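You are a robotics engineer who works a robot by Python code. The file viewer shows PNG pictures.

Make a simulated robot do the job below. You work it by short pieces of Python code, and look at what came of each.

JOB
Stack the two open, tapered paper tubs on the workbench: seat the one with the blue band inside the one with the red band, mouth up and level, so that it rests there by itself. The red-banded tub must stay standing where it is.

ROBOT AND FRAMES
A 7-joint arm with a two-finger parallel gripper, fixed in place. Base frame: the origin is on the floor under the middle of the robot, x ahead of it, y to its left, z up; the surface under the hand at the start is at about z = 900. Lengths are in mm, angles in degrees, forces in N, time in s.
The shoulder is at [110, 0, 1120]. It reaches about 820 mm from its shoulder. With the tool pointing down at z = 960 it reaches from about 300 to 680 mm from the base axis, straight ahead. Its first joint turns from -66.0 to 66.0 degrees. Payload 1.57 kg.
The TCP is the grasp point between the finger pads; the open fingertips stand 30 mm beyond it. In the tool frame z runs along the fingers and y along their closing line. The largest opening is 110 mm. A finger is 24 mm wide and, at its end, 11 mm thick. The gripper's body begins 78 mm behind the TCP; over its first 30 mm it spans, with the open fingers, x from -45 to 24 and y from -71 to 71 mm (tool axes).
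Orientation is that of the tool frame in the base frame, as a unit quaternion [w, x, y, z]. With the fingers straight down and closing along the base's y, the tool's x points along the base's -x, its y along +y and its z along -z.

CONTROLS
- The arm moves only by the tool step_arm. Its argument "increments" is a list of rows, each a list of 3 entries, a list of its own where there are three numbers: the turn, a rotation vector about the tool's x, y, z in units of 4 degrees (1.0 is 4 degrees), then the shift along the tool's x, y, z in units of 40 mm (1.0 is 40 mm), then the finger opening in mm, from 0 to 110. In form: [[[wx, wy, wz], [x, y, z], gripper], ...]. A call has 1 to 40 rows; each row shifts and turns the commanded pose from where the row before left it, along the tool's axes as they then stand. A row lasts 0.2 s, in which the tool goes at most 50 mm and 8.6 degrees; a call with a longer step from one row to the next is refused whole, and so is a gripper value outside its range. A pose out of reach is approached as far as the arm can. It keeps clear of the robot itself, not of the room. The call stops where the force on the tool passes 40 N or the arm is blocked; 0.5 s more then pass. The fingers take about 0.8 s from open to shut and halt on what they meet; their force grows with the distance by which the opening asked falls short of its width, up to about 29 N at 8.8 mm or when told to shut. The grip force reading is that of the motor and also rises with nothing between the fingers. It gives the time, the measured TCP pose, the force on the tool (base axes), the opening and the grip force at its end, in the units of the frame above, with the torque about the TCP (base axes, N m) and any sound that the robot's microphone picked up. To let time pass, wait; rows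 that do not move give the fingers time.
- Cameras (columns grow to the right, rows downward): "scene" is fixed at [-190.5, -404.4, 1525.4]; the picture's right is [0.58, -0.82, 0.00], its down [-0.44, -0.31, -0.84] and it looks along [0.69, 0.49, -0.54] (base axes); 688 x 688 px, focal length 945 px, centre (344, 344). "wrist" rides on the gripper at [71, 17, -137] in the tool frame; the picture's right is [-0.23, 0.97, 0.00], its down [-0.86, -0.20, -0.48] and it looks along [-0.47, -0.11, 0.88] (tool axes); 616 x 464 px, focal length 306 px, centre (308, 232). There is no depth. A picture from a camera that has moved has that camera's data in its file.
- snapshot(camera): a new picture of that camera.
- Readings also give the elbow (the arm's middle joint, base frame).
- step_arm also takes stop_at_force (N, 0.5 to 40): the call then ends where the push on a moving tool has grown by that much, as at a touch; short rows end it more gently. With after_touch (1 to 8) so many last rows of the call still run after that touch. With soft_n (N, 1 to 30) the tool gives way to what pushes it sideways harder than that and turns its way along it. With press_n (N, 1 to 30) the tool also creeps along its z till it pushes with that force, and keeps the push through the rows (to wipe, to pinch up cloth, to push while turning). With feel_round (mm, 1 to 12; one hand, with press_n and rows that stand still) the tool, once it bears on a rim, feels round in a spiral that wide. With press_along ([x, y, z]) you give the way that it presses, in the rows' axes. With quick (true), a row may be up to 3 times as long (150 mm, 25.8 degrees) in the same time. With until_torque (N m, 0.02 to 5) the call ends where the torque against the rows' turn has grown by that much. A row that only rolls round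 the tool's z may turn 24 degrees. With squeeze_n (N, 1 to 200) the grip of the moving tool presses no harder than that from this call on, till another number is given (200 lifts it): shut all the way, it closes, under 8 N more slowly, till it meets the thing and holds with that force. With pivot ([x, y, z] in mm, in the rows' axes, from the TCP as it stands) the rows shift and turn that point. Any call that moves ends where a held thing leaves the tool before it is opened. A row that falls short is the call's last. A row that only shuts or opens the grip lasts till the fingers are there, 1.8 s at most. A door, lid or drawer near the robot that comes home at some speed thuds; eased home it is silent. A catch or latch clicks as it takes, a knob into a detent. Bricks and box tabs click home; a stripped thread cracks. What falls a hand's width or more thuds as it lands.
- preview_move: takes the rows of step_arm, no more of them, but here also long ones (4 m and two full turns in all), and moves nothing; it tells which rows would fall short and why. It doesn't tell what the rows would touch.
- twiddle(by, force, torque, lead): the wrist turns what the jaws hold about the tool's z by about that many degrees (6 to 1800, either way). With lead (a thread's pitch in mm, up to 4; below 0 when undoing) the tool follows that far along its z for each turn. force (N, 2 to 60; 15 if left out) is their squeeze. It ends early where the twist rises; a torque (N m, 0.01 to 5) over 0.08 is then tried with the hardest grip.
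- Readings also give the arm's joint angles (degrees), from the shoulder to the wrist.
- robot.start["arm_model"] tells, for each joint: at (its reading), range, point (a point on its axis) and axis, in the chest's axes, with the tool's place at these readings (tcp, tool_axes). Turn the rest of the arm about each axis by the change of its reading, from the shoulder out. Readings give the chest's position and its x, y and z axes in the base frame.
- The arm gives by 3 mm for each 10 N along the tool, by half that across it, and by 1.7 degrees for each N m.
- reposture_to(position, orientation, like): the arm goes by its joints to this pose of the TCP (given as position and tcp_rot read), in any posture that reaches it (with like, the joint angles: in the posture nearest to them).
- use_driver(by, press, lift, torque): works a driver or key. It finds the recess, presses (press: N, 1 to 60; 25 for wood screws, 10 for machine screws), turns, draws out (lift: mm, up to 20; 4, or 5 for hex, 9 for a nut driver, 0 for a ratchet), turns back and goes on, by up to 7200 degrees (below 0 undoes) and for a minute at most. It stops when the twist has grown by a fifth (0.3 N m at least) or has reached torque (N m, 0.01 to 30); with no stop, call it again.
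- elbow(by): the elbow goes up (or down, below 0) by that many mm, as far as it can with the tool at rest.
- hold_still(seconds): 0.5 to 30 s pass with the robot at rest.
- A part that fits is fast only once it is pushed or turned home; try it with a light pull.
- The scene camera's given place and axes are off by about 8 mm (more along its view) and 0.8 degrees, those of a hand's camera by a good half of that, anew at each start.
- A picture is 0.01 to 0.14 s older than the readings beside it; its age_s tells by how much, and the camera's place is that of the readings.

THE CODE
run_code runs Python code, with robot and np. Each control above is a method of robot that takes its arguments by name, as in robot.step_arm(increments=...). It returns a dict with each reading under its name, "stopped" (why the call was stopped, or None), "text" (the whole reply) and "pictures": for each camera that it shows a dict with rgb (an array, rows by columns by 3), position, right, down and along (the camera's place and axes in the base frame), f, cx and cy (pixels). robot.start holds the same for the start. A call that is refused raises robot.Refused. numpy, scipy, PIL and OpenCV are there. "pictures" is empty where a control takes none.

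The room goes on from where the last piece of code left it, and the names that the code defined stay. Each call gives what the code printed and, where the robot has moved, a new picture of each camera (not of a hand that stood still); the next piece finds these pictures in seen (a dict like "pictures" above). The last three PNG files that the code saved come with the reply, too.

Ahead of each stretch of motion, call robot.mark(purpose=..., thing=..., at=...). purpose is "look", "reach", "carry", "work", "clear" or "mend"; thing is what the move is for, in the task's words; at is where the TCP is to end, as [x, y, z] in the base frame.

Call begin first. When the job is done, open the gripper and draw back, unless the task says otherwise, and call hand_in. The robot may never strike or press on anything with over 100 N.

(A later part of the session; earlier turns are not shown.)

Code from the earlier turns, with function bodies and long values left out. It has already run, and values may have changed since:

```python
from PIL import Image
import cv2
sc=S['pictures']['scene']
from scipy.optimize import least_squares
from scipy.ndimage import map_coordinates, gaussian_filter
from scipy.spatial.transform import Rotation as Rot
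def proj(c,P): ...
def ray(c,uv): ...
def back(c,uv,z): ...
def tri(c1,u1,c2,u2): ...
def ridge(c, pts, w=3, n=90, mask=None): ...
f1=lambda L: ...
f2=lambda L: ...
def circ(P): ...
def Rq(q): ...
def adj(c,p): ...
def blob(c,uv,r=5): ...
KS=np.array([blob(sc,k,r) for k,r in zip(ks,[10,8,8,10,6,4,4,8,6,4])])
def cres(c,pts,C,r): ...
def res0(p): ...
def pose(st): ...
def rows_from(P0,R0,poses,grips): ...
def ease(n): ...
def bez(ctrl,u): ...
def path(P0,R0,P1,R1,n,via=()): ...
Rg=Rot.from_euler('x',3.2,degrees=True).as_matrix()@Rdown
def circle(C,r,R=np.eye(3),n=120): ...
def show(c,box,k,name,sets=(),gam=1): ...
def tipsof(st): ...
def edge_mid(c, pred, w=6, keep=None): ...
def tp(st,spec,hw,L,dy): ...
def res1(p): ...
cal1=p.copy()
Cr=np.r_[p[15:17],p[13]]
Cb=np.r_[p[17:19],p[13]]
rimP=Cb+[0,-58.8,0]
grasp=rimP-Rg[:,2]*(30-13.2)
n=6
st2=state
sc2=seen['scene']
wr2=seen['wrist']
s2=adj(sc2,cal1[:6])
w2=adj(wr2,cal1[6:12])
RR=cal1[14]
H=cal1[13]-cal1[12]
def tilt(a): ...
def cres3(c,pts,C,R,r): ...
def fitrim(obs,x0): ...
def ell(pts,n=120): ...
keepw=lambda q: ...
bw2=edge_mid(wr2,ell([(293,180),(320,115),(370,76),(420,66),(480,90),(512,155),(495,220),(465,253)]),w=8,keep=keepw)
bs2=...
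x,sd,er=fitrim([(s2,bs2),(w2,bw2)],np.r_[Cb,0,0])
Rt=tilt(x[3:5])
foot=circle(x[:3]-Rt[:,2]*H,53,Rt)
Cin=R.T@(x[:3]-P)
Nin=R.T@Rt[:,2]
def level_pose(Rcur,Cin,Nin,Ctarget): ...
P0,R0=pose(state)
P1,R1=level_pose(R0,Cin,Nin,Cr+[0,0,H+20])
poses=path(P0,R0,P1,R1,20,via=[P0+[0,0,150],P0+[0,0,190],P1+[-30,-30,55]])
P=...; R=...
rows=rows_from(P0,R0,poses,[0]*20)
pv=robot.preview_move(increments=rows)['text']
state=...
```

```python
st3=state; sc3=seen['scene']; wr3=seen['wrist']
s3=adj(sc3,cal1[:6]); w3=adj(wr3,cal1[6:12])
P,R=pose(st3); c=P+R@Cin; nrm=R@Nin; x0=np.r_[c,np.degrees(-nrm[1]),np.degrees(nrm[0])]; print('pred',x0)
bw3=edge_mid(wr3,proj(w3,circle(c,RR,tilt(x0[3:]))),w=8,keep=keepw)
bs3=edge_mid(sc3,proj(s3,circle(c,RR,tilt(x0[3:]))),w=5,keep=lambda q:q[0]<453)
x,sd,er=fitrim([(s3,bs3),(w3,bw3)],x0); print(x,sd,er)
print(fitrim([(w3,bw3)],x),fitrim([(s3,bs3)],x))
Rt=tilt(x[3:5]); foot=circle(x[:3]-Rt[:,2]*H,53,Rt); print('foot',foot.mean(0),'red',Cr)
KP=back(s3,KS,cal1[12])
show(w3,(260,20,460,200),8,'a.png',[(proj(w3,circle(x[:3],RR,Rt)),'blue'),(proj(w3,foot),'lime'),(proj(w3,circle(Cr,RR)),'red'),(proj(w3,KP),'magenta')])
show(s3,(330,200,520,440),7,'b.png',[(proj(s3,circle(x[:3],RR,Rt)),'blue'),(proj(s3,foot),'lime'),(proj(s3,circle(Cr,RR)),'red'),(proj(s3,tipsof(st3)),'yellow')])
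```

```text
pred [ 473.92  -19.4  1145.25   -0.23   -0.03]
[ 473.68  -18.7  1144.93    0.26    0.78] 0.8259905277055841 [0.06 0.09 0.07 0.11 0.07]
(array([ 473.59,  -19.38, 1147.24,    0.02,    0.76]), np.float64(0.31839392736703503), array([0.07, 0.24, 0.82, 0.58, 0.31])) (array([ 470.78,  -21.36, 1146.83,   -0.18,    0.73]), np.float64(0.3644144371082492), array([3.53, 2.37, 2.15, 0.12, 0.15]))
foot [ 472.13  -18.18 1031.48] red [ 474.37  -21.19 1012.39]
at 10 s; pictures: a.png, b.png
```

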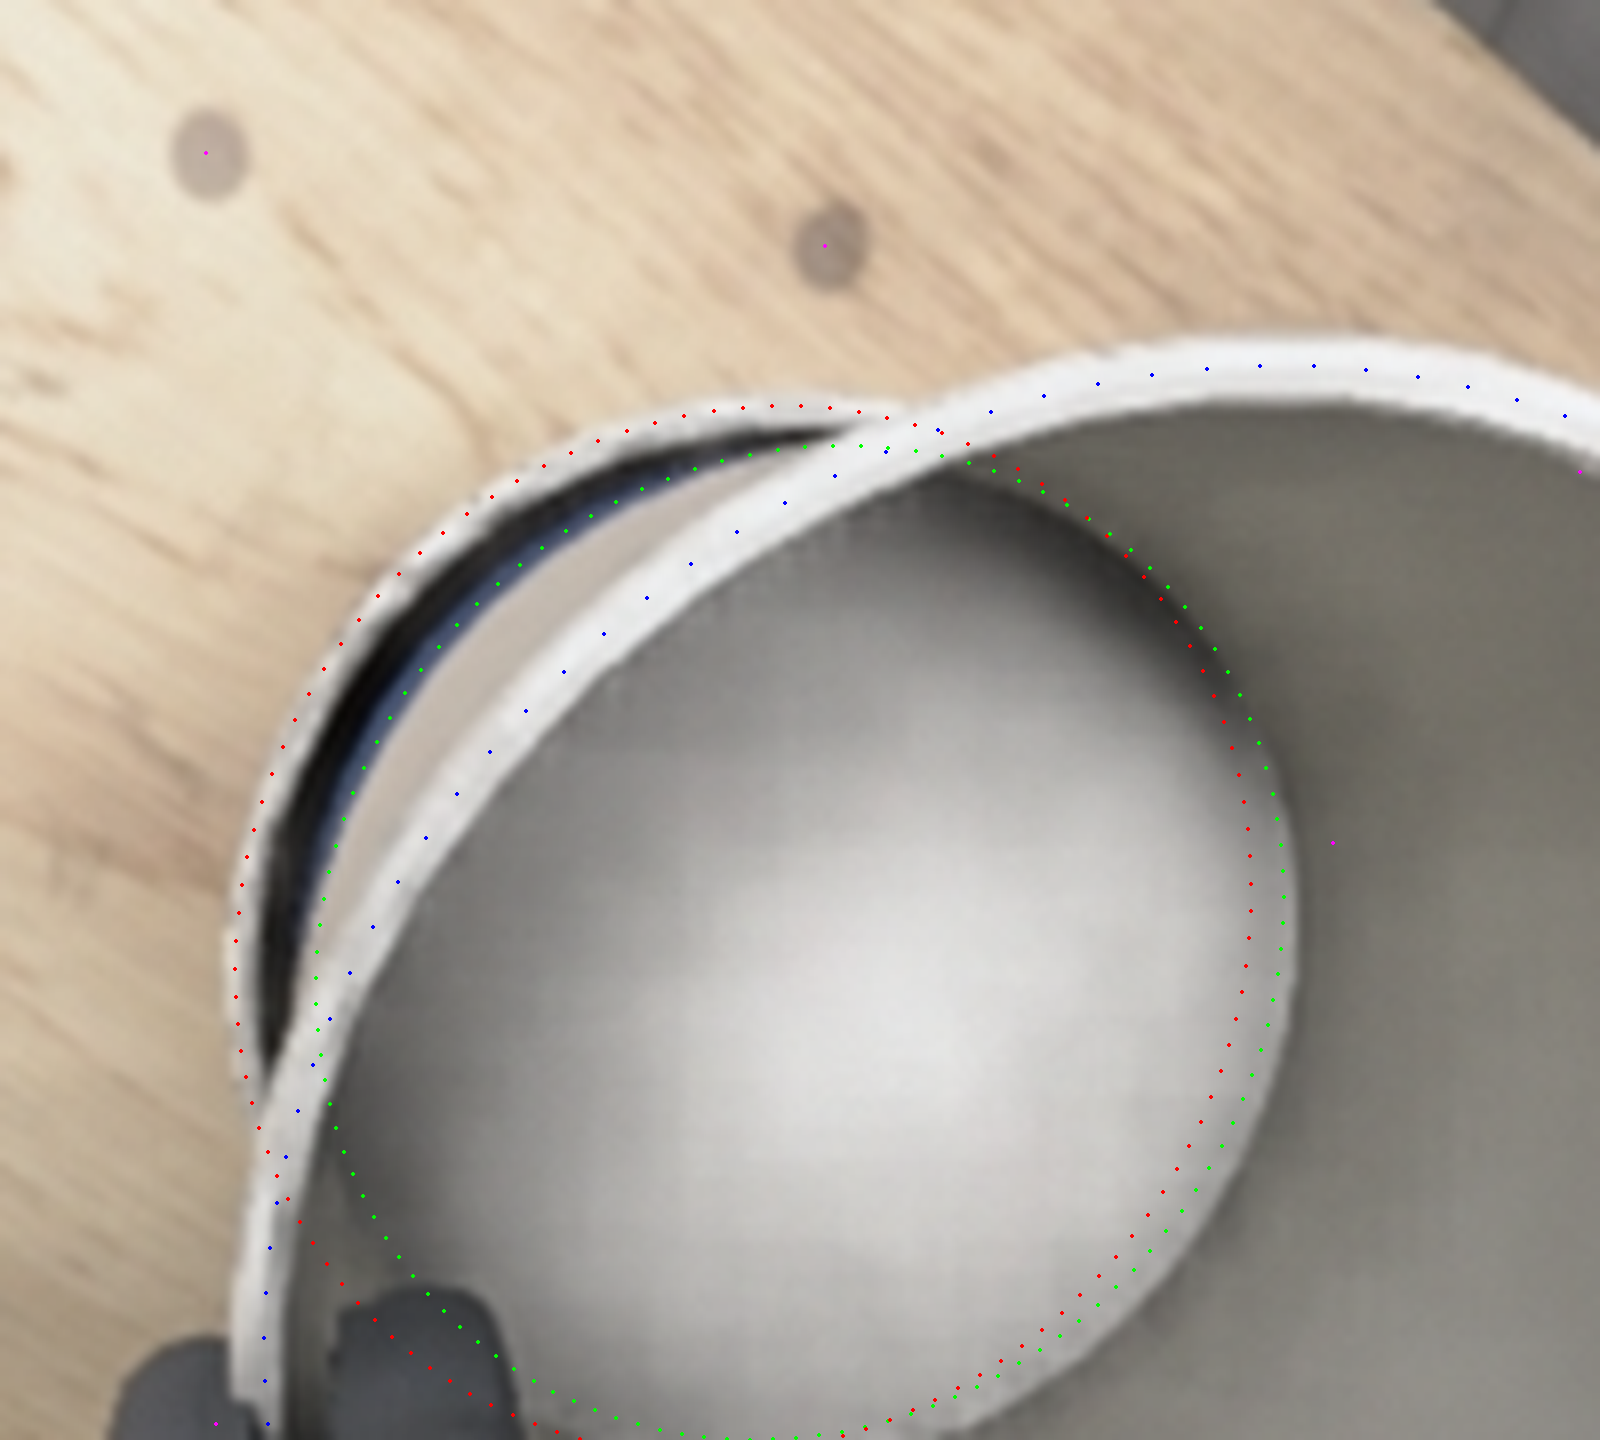

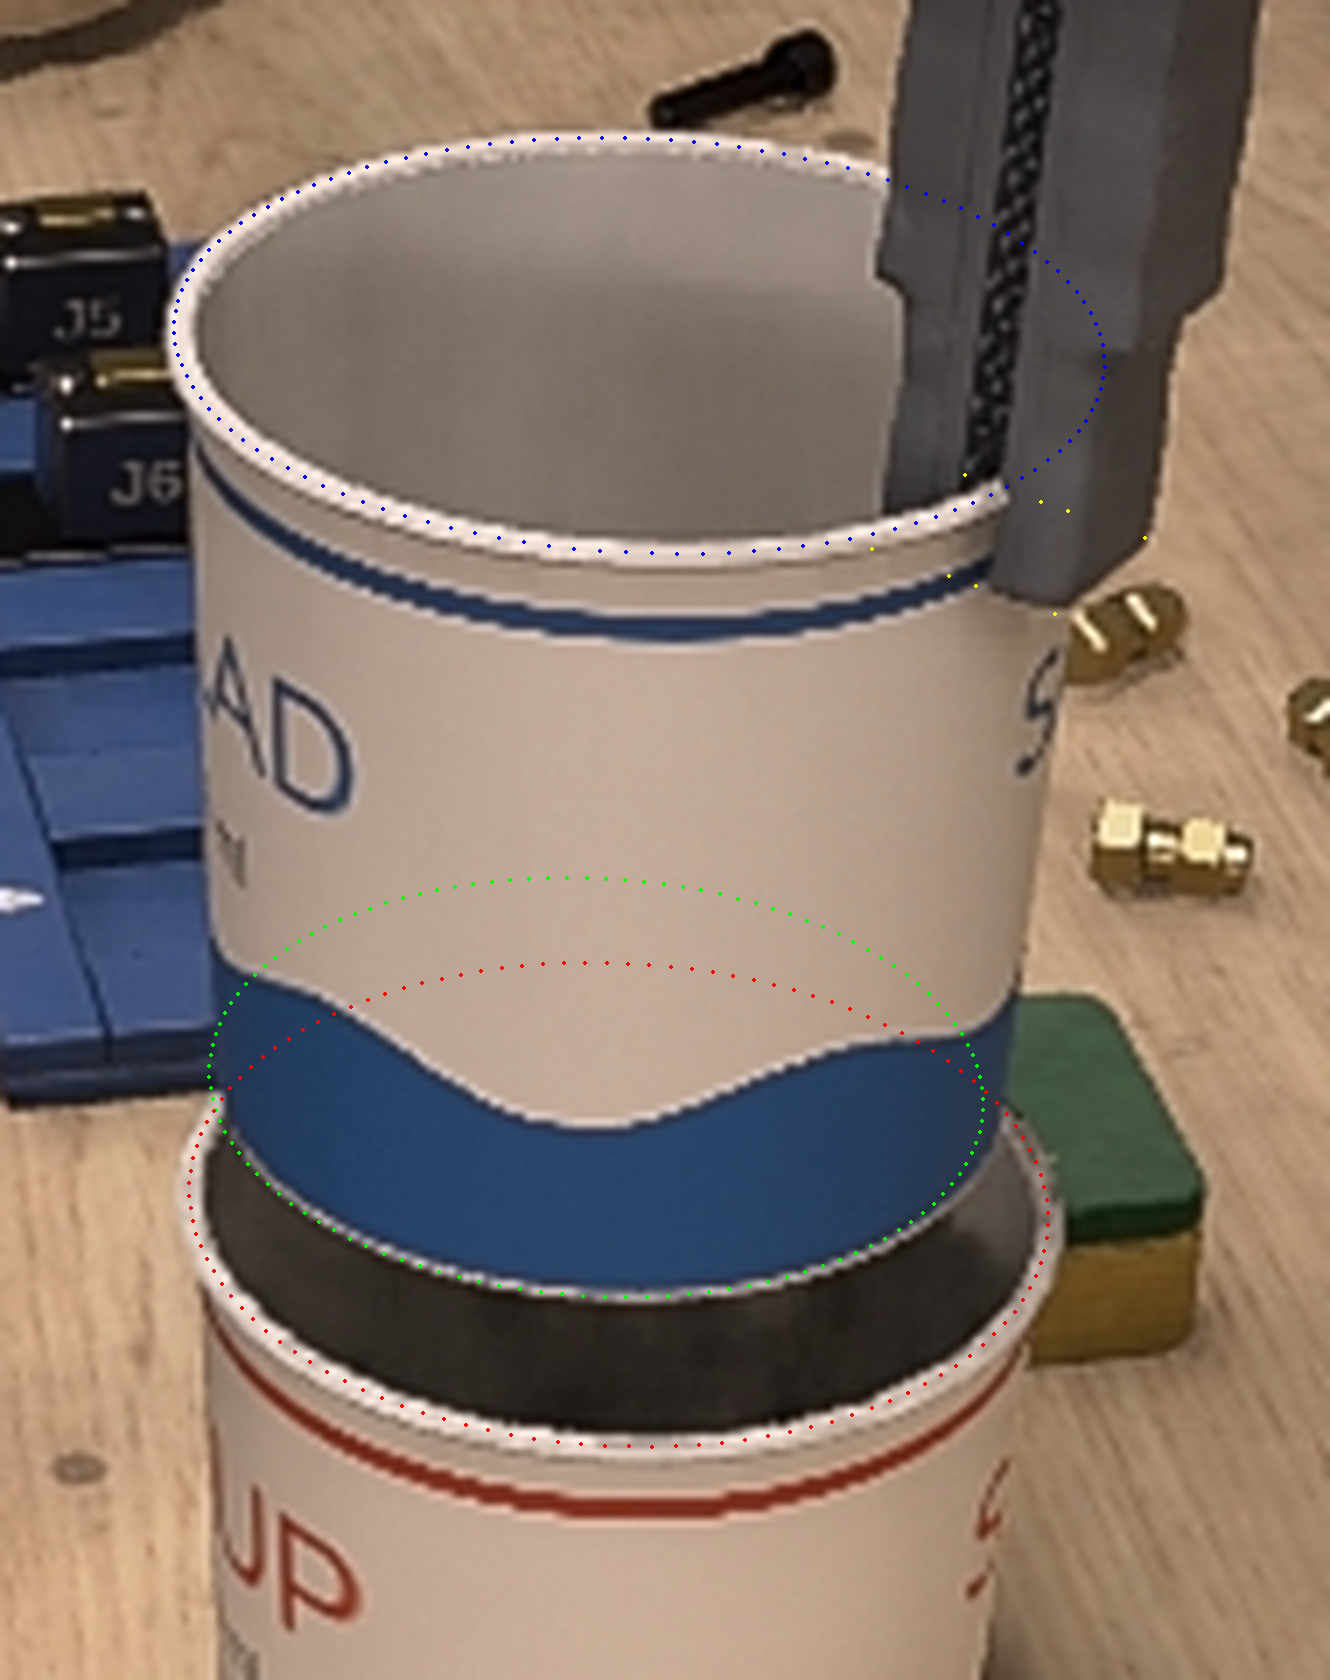

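```python
a=robot.snapshot(camera='scene'); b=robot.snapshot(camera='wrist'); print(b['text'])
sc3b=a['pictures']['scene']; wr3b=b['pictures']['wrist']
print(wr3b['position']-wr3['position'])
s3=adj(sc3b,cal1[:6]); w3=adj(wr3b,cal1[6:12])
bw3=edge_mid(wr3b,proj(w3,circle(x[:3],RR,tilt(x[3:]))),w=8,keep=keepw)
bs3=edge_mid(sc3b,proj(s3,circle(x[:3],RR,tilt(x[3:]))),w=5,keep=lambda q:q[0]<453)
rs3=edge_mid(sc,proj(s3,circle(Cr,RR)),w=5)
rw3=edge_mid(wr3b,proj(w3,circle(Cr,RR)),w=5,keep=lambda q:q[0]<360 and q[1]<148)
fs3=edge_mid(sc3b,proj(s3,foot)+[1.5,0],w=3,keep=lambda q:q[1]>366)
print(fitrim([(s3,bs3),(w3,bw3)],x0))
print('red',fitrim([(s3,rs3),(w3,rw3)],np.r_[Cr,0,0]))
def grad_edge(c,pred,w=4,keep=None):
    g=gaussian_filter(c['rgb'].astype(float).mean(2),.7); out=[]
    tang=np.roll(pred,-1,0)-np.roll(pred,1,0)
    for p_,t in zip(pred,tang):
        if not keep(p_): continue
        nn=np.array([t[1],-t[0]])/np.linalg.norm(t); ss=np.linspace(-w,w,81); q=p_+np.outer(ss,nn)
        v=np.abs(np.gradient(map_coordinates(g,[q[:,1]-.5,q[:,0]-.5],order=3))); out.append(p_+nn*ss[np.argmax(v)])
    return np.array(out)
fl3=grad_edge(wr3b,proj(w3,foot)+[1,1],keep=lambda q:q[0]>335 and q[1]>125)
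def resT(y):
    Rt=tilt(y[3:5]); n=Rt[:,2]
    ss=dict(s3); ss['position']=s3['position']+y[9:12]
    return np.concatenate([cres3(ss,bs3,y[:3],Rt,RR),cres3(w3,bw3,y[:3],Rt,RR),cres3(ss,fs3,y[:3]-n*y[5],Rt,y[6]),cres3(w3,fl3,y[:3]-n*y[7],Rt,y[8]),
       cres3(ss,rs3,y[12:15],np.eye(3),RR),cres3(w3,rw3,y[12:15],np.eye(3),RR),
       (y[5:9]-[H-.7,52.5,H-6,52.8])/[1,.4,2,.6],y[9:12]/1.5,(y[12:15]-Cr)/2])
F=least_squares(resT,np.r_[x,H,52.5,H-6,52.8,0,0,0,Cr],loss='soft_l1'); y=F.x; print(y,np.std(F.fun))
Rt=tilt(y[3:5]); print('foot',y[:3]-Rt[:,2]*H,'red',y[12:15])
ss=dict(s3); ss['position']=s3['position']+y[9:12]; foot2=circle(y[:3]-Rt[:,2]*H,53,Rt)
show(w3,(260,20,530,290),6,'a.png',[(proj(w3,circle(y[:3],RR,Rt)),'blue'),(proj(w3,foot2),'lime'),(proj(w3,circle(y[12:15],RR)),'red'),(fl3,'magenta')])
show(s3,(330,200,520,440),7,'b.png',[(proj(ss,circle(y[:3],RR,Rt)),'blue'),(proj(ss,foot2),'lime'),(proj(ss,circle(y[12:15],RR)),'red'),(fs3,'magenta')])
```

```text
taken
[0. 0. 0.]
(array([ 473.68,  -18.68, 1144.93,    0.33,    0.8 ]), np.float64(0.8326460098646489), array([0.06, 0.08, 0.06, 0.1 , 0.07]))
red (array([ 475.07,  -20.92, 1011.76,    0.17,   -0.04]), np.float64(0.252981282266163), array([0.1 , 0.08, 0.09, 0.09, 0.07]))
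[ 473.56  -19.31 1147.34   -0.19    0.62  112.78   53.09  106.93   52.77
    1.19    1.09    1.41  474.79  -20.71 1014.33] 0.3000996505552013
foot [ 472.33  -19.7  1033.89] red [ 474.79  -20.71 1014.33]
at 10 s; pictures: a.png, b.png
```

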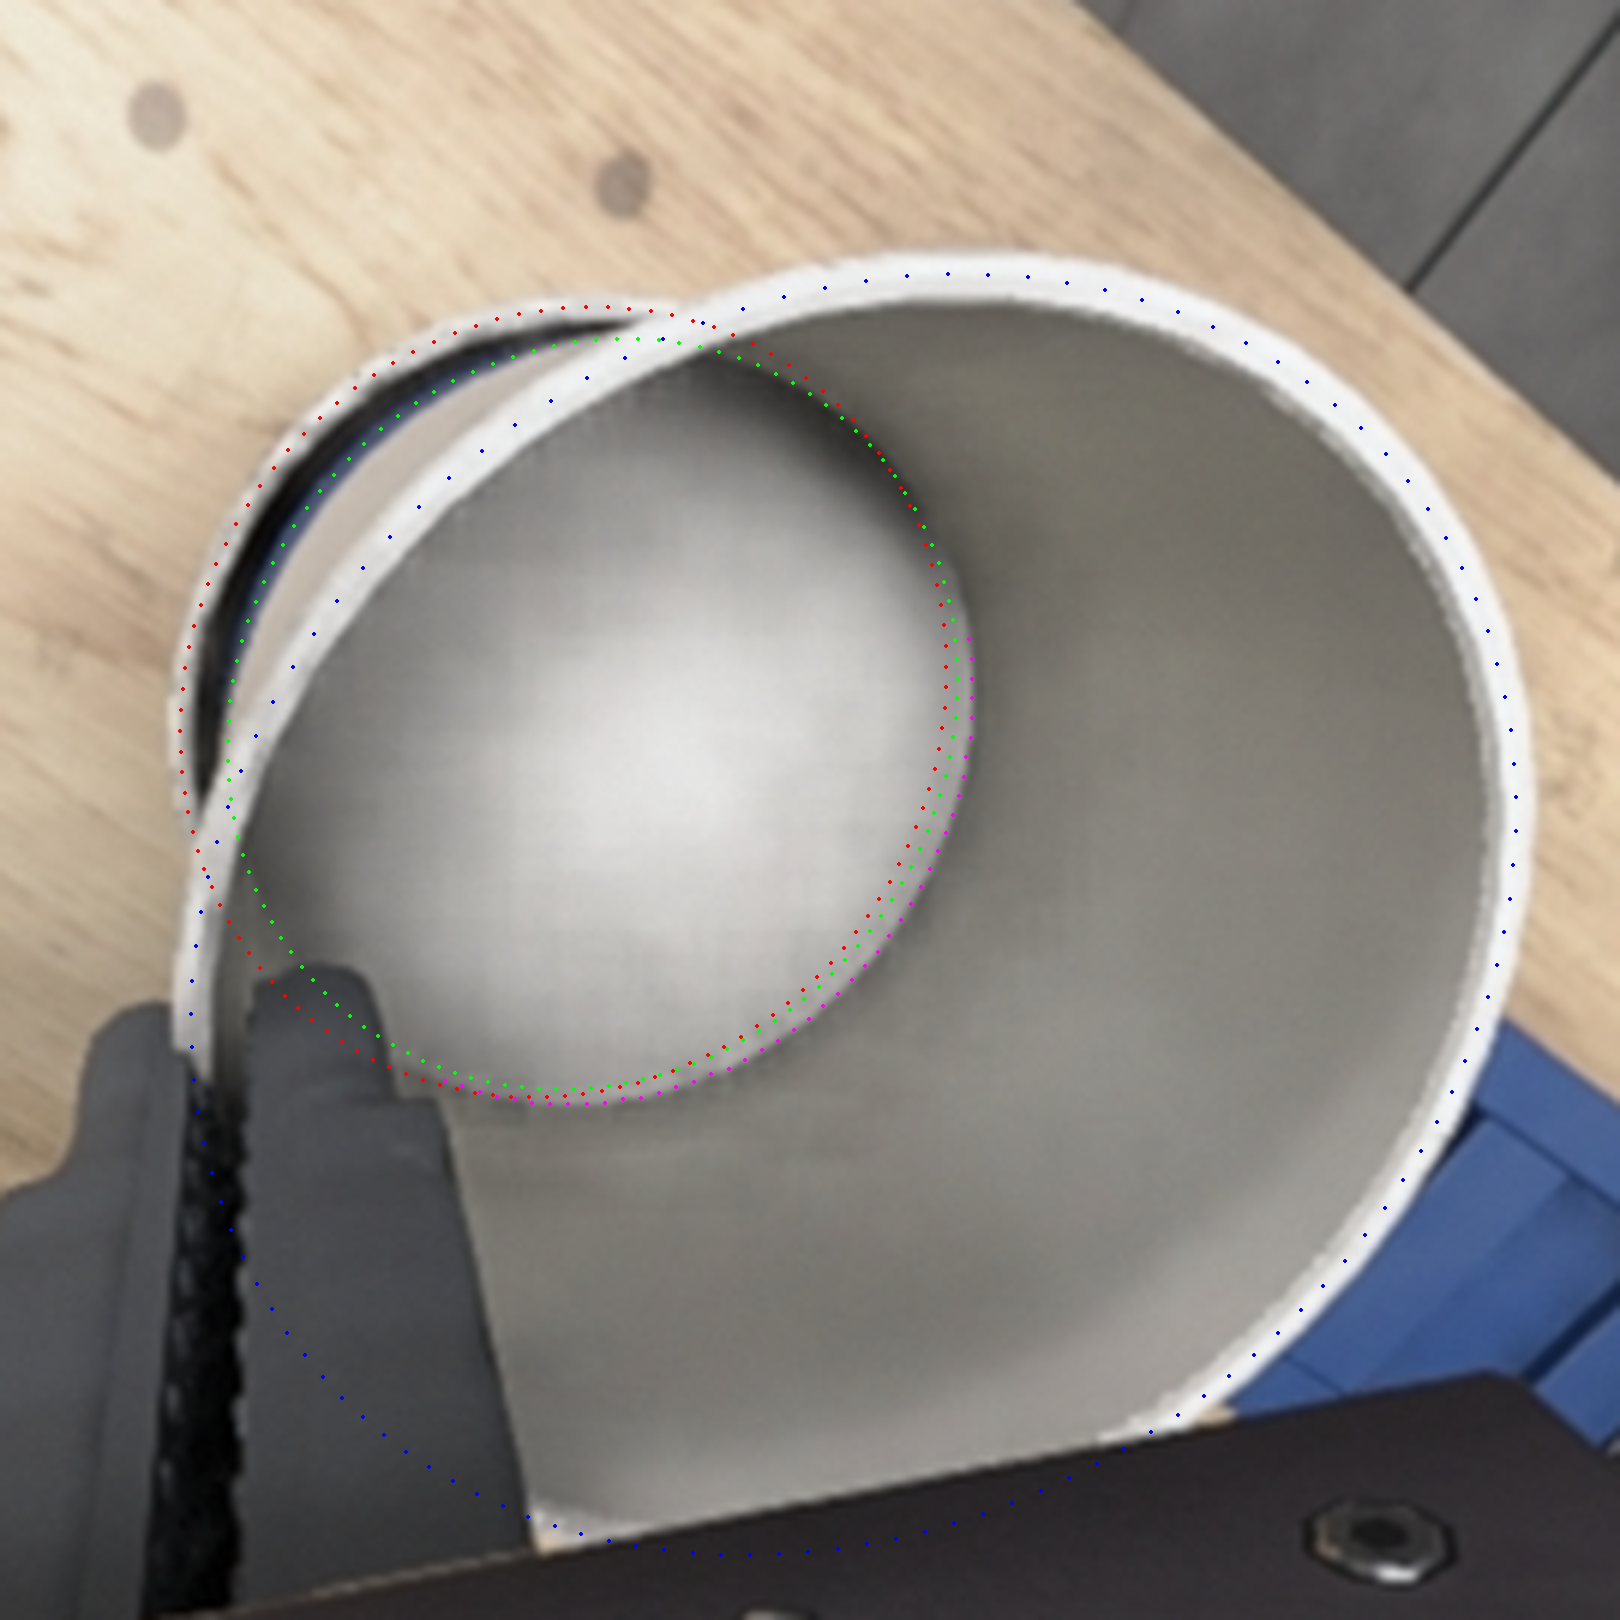

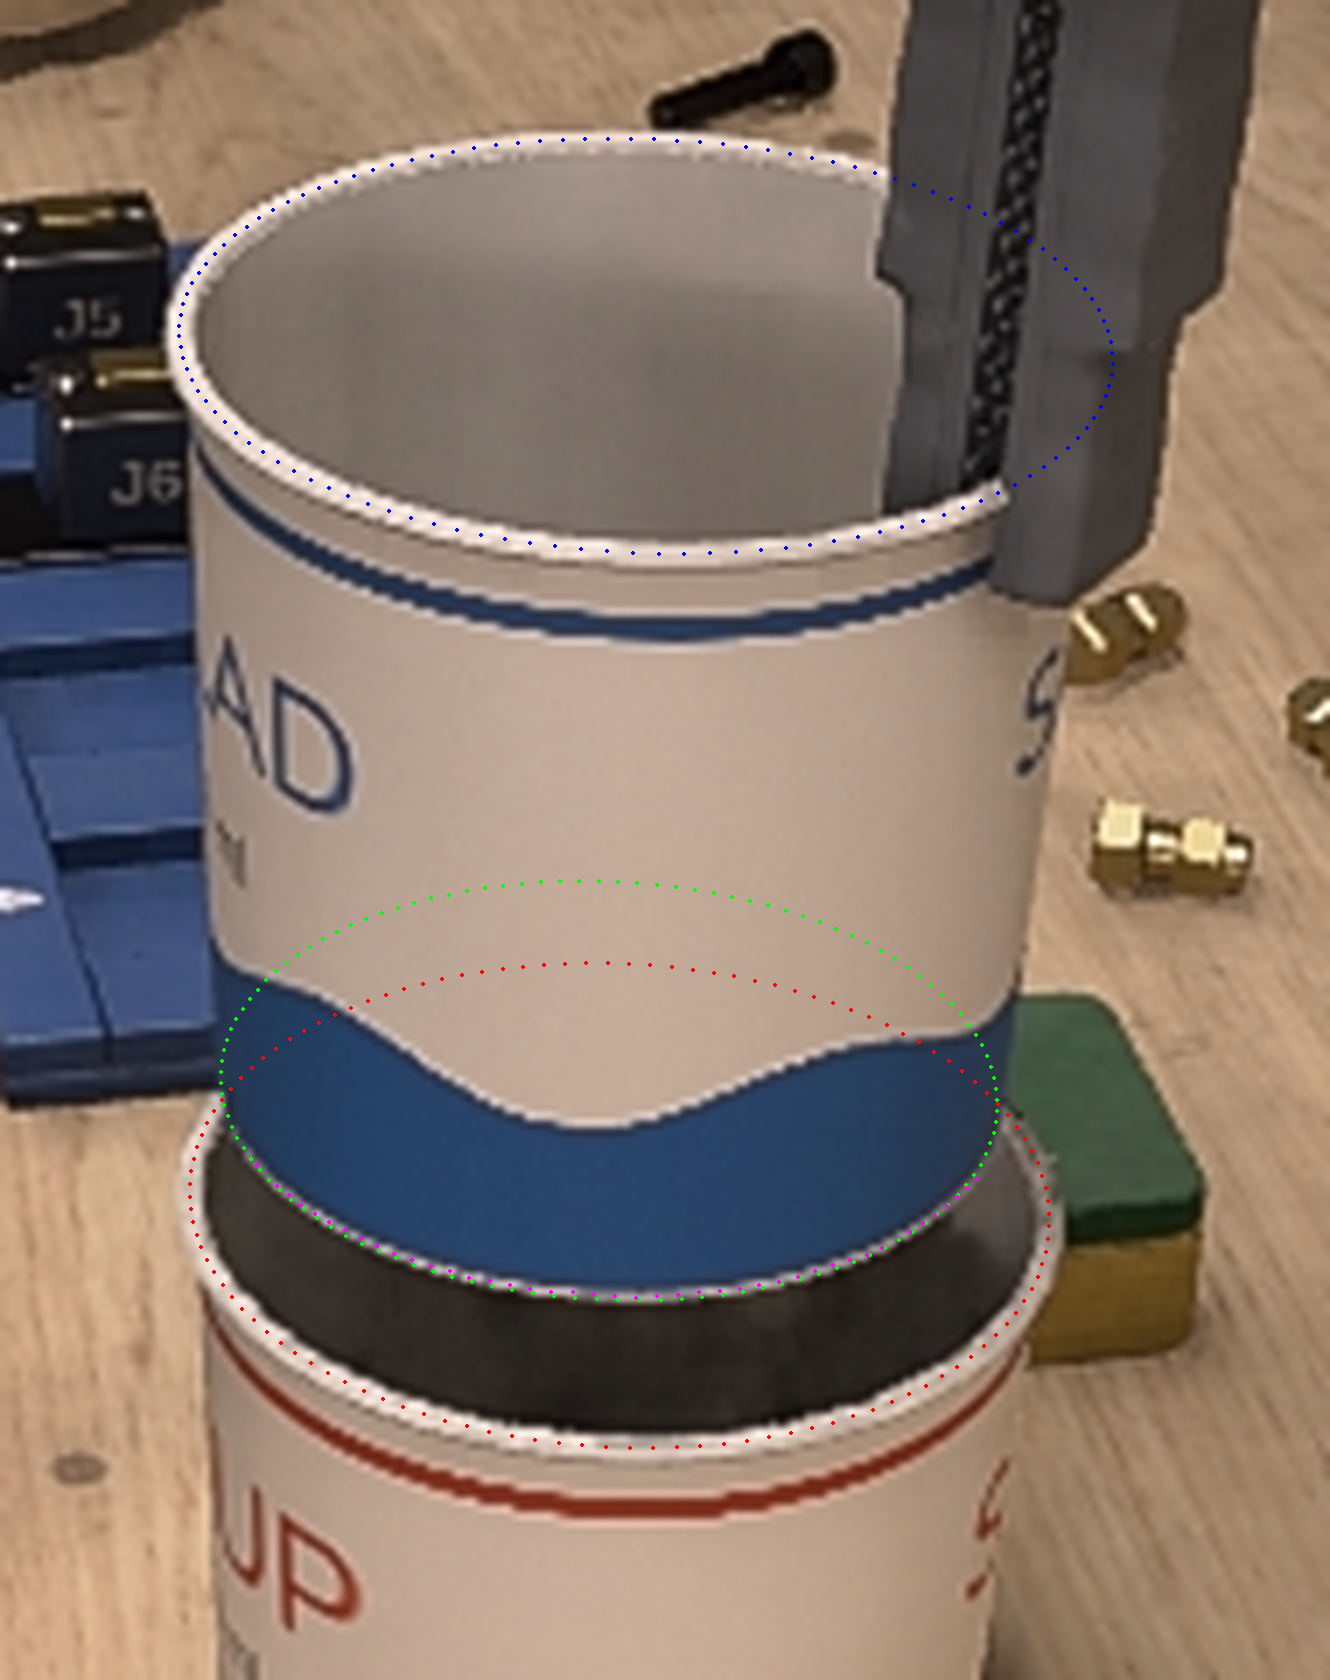

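```python
P0,R0=pose(state)
Cin=R0.T@(y[:3]-P0); Nin=R0.T@Rt[:,2]; Cr3=y[12:15].copy(); y3=y.copy()
Pa,Ra=level_pose(R0,Cin,Nin,np.r_[Cr3[0],Cr3[1]+0.4,y[2]-12])
Pe=np.r_[Pa[:2],1048.0]
rv=Rot.from_matrix(R0.T@Ra).as_rotvec()
poses=[(P0+(Pa-P0)*u,R0@Rot.from_rotvec(rv*u).as_matrix()) for u in (1/3,2/3,1)]
poses+=[(Pa+(Pe-Pa)*u,Ra) for u in np.arange(1,26)/25]
rows=rows_from(P0,R0,poses,[0]*len(poses))
robot.mark(purpose='carry',thing='blue-banded tub',at=Pe.round(1).tolist())
state=robot.step_arm(increments=rows,stop_at_force=3); print(Pe,state['stopped'],state['text'])
```

```text
[ 474.57  -76.24 1048.  ] stopped in row 11: the force on the tool changed by as much as was asked; the commanded pose now lies on the row's line, as far along as the tool got clock: 13.2
position: [473.6, -77.0, 1123.2]
tcp_rot: [-0.001, -0.002, 1.0, 0.024]
ft_force: [-0.6, -0.5, -0.4]
ft_torque: [0.01, -0.02, 0.02]
gripper_width: 3.8
finger_force: 15.0
joint angles: [-0.8, 20.0, -10.3, 91.5, 6.6, 69.4, -11.6]
elbow: [251.8, -3.5, 1426.0]
joints allow a turn about the tool's z of: [230.0, -230.0]
chest position: [109.9, -0.0, 1120.6]
chest axes: [[1.0, 0.0, 0.0], [0.0, 1.0, 0.0], [0.0, 0.0, 1.0]]
stopped in row 11: the force on the tool changed by as much as was asked; the commanded pose now lies on the row's line, as far along as the tool got
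at 13 s; pictures: scene, wrist
```

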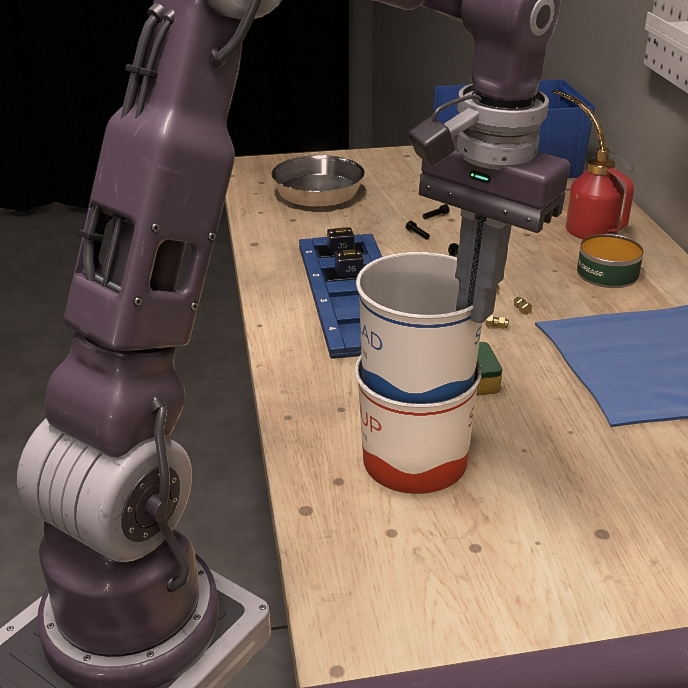

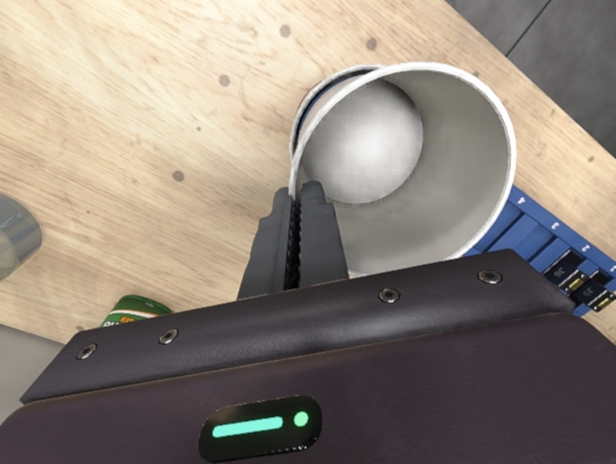

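```python
def measure(st,scp,wrp,Cr0,tag=True):
    s_=adj(scp,cal1[:6]); s_['position']=s_['position']+y3[9:12]; w_=adj(wrp,cal1[6:12])
    P,R=pose(st); c=P+R@Cin; nrm=R@Nin; x0=np.r_[c,np.degrees(-nrm[1]),np.degrees(nrm[0])]; print('pred',x0)
    bw=edge_mid(wrp,proj(w_,circle(c,RR,tilt(x0[3:]))),w=8,keep=keepw)
    bs=edge_mid(scp,proj(s_,circle(c,RR,tilt(x0[3:]))),w=5,keep=lambda q:q[0]<450)
    xb,sd,er=fitrim([(s_,bs),(w_,bw)],x0); print('blue',xb,sd,er)
    rs_=edge_mid(scp,proj(s_,circle(Cr0,RR)),w=4,keep=lambda q:q[1]>370)
    rw_=edge_mid(wrp,proj(w_,circle(Cr0,RR)),w=4,keep=lambda q:q[0]<365 and q[1]<135)
    xr,sd,er=fitrim([(s_,rs_),(w_,rw_)],np.r_[Cr0,0,0]); print('red',xr,sd,er)
    show(w_,(260,20,530,290),6,'a.png',[(proj(w_,circle(xb[:3],RR,tilt(xb[3:]))),'blue'),(proj(w_,circle(Cr3,RR)),'red'),(rw_,'lime')])
    show(s_,(330,240,520,510),6,'b.png',[(proj(s_,circle(xb[:3],RR,tilt(xb[3:]))),'blue'),(proj(s_,circle(Cr3,RR)),'red'),(proj(s_,circle(Cr3-[0,0,H],53.2)),'yellow'),(rs_,'lime')])
    return xb,xr
st4=state; sc4=seen['scene']; wr4=seen['wrist']
xb,xr=measure(st4,sc4,wr4,Cr3); print(Cr3)
im=np.concatenate([sc3b['rgb'][340:505,345:495],sc4['rgb'][340:505,345:495]],1)
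Image.fromarray(im).resize((1800,990),Image.LANCZOS).save('c.png')
```

```text
pred [ 473.87  -21.06 1108.96    0.04    0.28]
blue [ 474.48  -22.78 1111.85   -0.43   -0.02] 1.0588093163369174 [0.06 0.09 0.07 0.12 0.08]
red [ 473.66  -21.21 1015.57   -1.26    0.57] 0.36641962755478574 [0.12 0.14 0.41 0.28 0.4 ]
[ 474.79  -20.71 1014.33]
at 13 s; pictures: a.png, b.png, c.png
```

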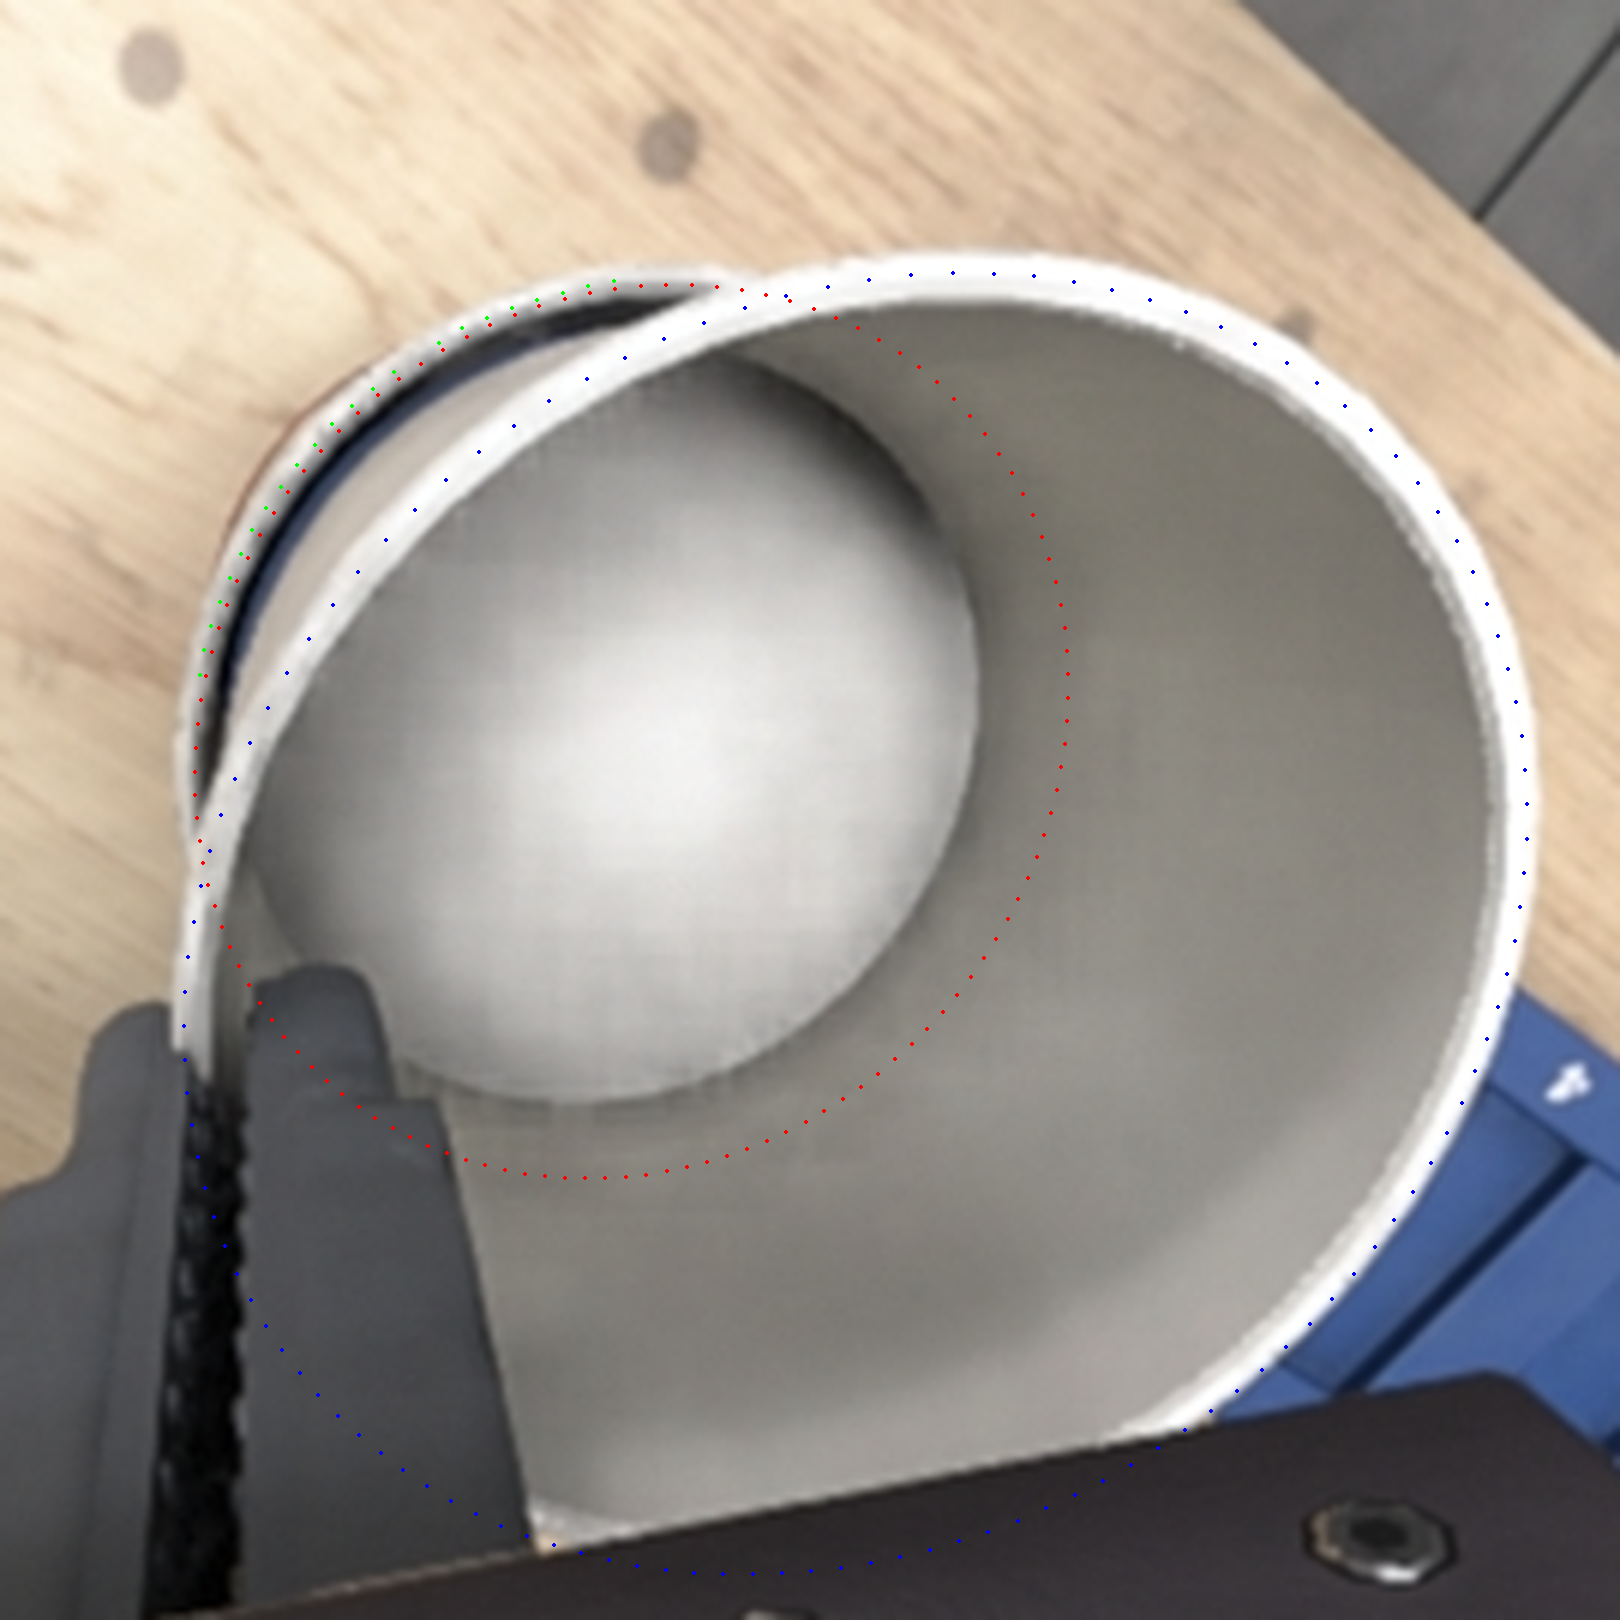

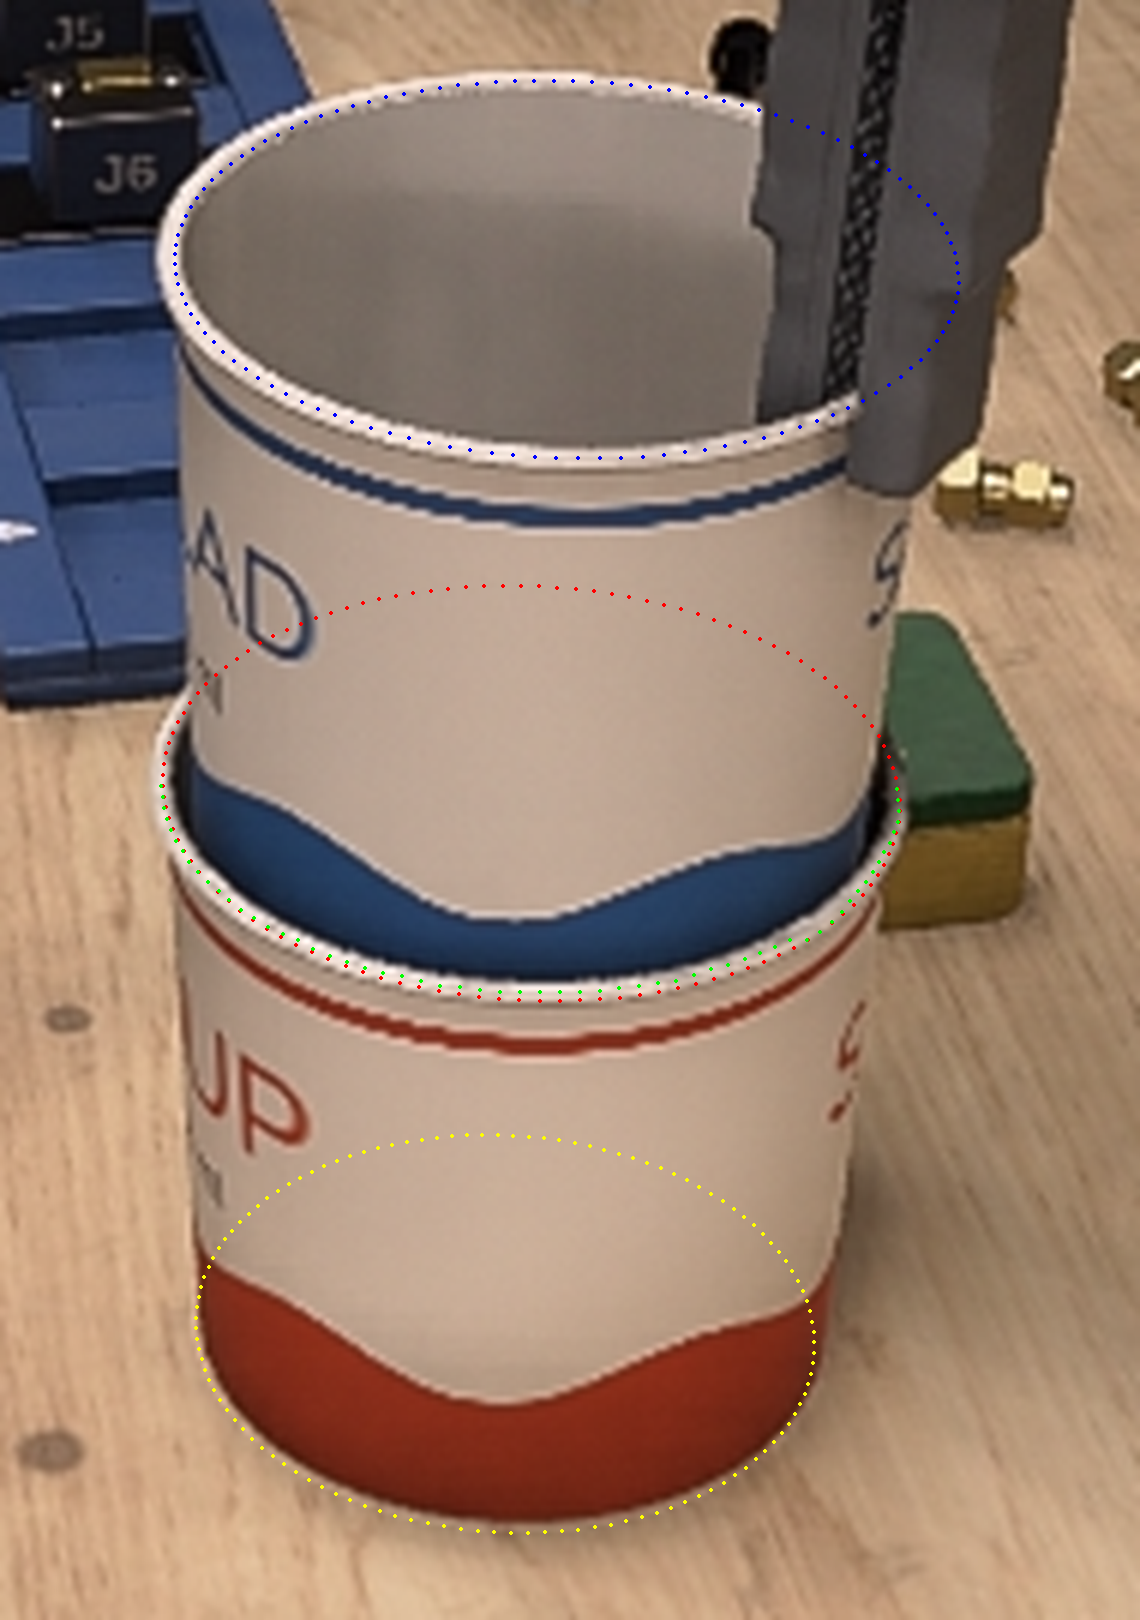

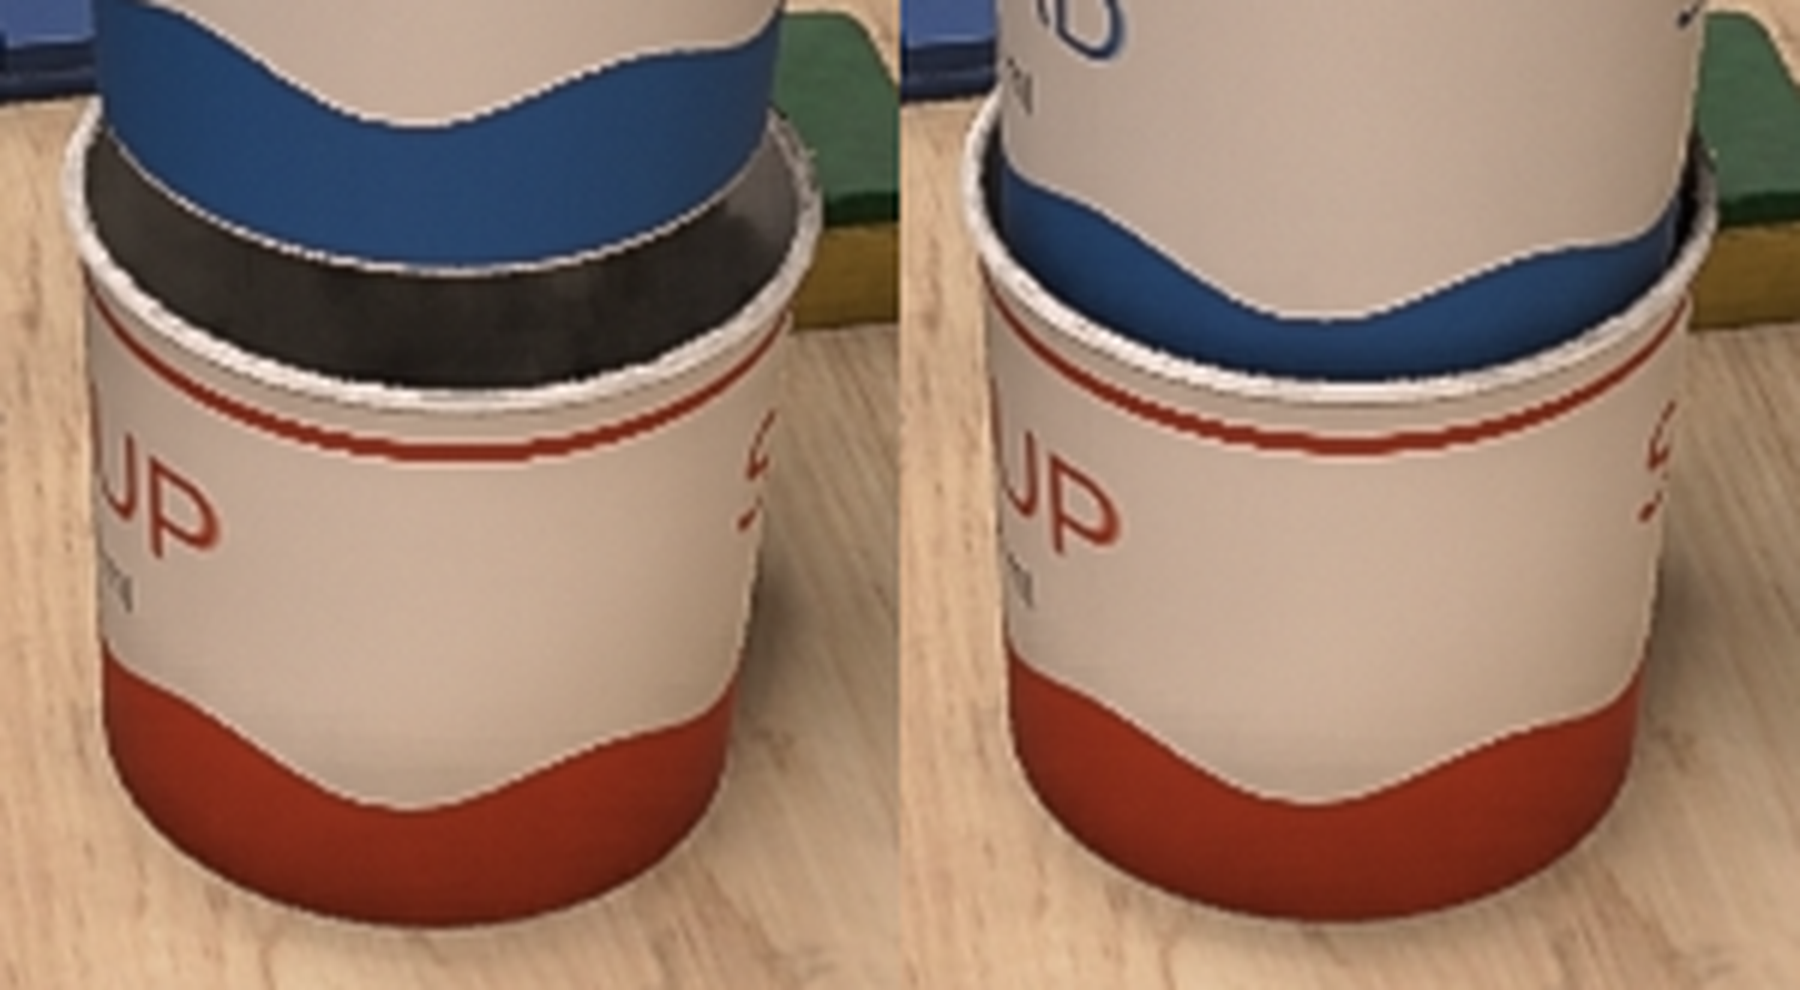

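```python
def wfix(wrp):
    w_=adj(wrp,cal1[6:12]); KP=back(adj(sc,cal1[:6]),np.r_[KS,[blob(sc3b,(475,548.5),8)]],cal1[12]); uv=proj(w_,KP)
    return w_,KP,uv
for nm,st,scp,wrp in(('2',st2,sc2,wr2),('3',st3,sc3b,wr3b),('4',st4,sc4,wr4)):
    s_=adj(scp,cal1[:6]); w_,KP,uv=wfix(wrp)
    print(nm,[(i,(blob(wrp,u,9)-u).round(1).tolist()) for i,u in enumerate(uv) if i in(0,1,2,3,10) and 10<u[0]<600 and 10<u[1]<200])
    P,R=pose(st); c=P+R@Cin; nrm=R@Nin; x0=np.r_[c,np.degrees(-nrm[1]),np.degrees(nrm[0])]
    bw_=edge_mid(wrp,proj(w_,circle(c,RR,tilt(x0[3:]))),w=9,keep=keepw)
    bs_=edge_mid(scp,proj(s_,circle(c-[0,0,2],RR,tilt(x0[3:]))),w=5,keep=lambda q:q[0]<(526 if nm=='2' else 450))
    def rr(c,pts,z):
        Rt=tilt(z[3:5]); d=ray(c,pts); n=Rt[:,2]; t=((z[:3]-c['position'])@n)/(d@n); Q=(c['position']+d*t[:,None]-z[:3])@Rt
        a=np.arctan2(Q[:,1],Q[:,0])
        return (np.linalg.norm(Q,axis=1)-z[5]-z[6]*np.cos(2*a)-z[7]*np.sin(2*a))*c['f']/t
    F=least_squares(lambda z:np.r_[rr(s_,bs_,z),rr(w_,bw_,z)],np.r_[x0,RR,0,0],loss='soft_l1',f_scale=.5)
    print('  ',F.x,np.std(F.fun),'in hand',R.T@(F.x[:3]-P))
im=np.concatenate([wr2['rgb'][50:290,275:525],wr3b['rgb'][50:290,275:525],wr4['rgb'][50:290,275:525]],1)
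g=lambda a:cv2.equalizeHist(a['rgb'][50:290,275:525,2].copy())
Image.fromarray(np.dstack([wr2['rgb'][50:290,275:525,2],wr3b['rgb'][50:290,275:525,2],wr4['rgb'][50:290,275:525,2]])).resize((1500,1440),Image.LANCZOS).save('a.png')
a=robot.snapshot(camera='scene')['pictures']['scene']
Image.fromarray(np.dstack([sc3b['rgb'][340:505,345:495,1],a['rgb'][340:505,345:495,1],a['rgb'][340:505,345:495,1]])).resize((1200,1320),Image.LANCZOS).save('b.png')
show(wr4,(260,150,360,290),12,'c.png',gam=.7)
```

```text
2 [(0, [-1.6, 0.8]), (1, [-1.4, 0.7]), (2, [1.9, -3.2])]
   [ 320.25 -179.83 1012.85   -0.37   -0.68   59.68   -0.48    0.54] 0.3598561223050697 in hand [-0.85 55.56 19.15]
3 [(1, [1.1, 0.0]), (2, [0.6, 0.1]), (3, [0.3, 0.8]), (10, [0.4, 0.3])]
   [ 476.24  -18.86 1143.83    0.04    1.89   61.42    0.6    -0.07] 0.5572090423059106 in hand [-3.23 55.48 20.4 ]
4 [(1, [-0.9, -1.0]), (2, [-1.3, -0.8]), (3, [-1.0, -0.2]), (10, [-1.3, -0.6])]
   [ 473.71  -22.04 1109.82    0.06   -0.3    58.9    -0.41    0.12] 0.36821258211680424 in hand [-0.36 54.25 16.  ]
at 13 s; pictures: a.png, b.png, c.png
```

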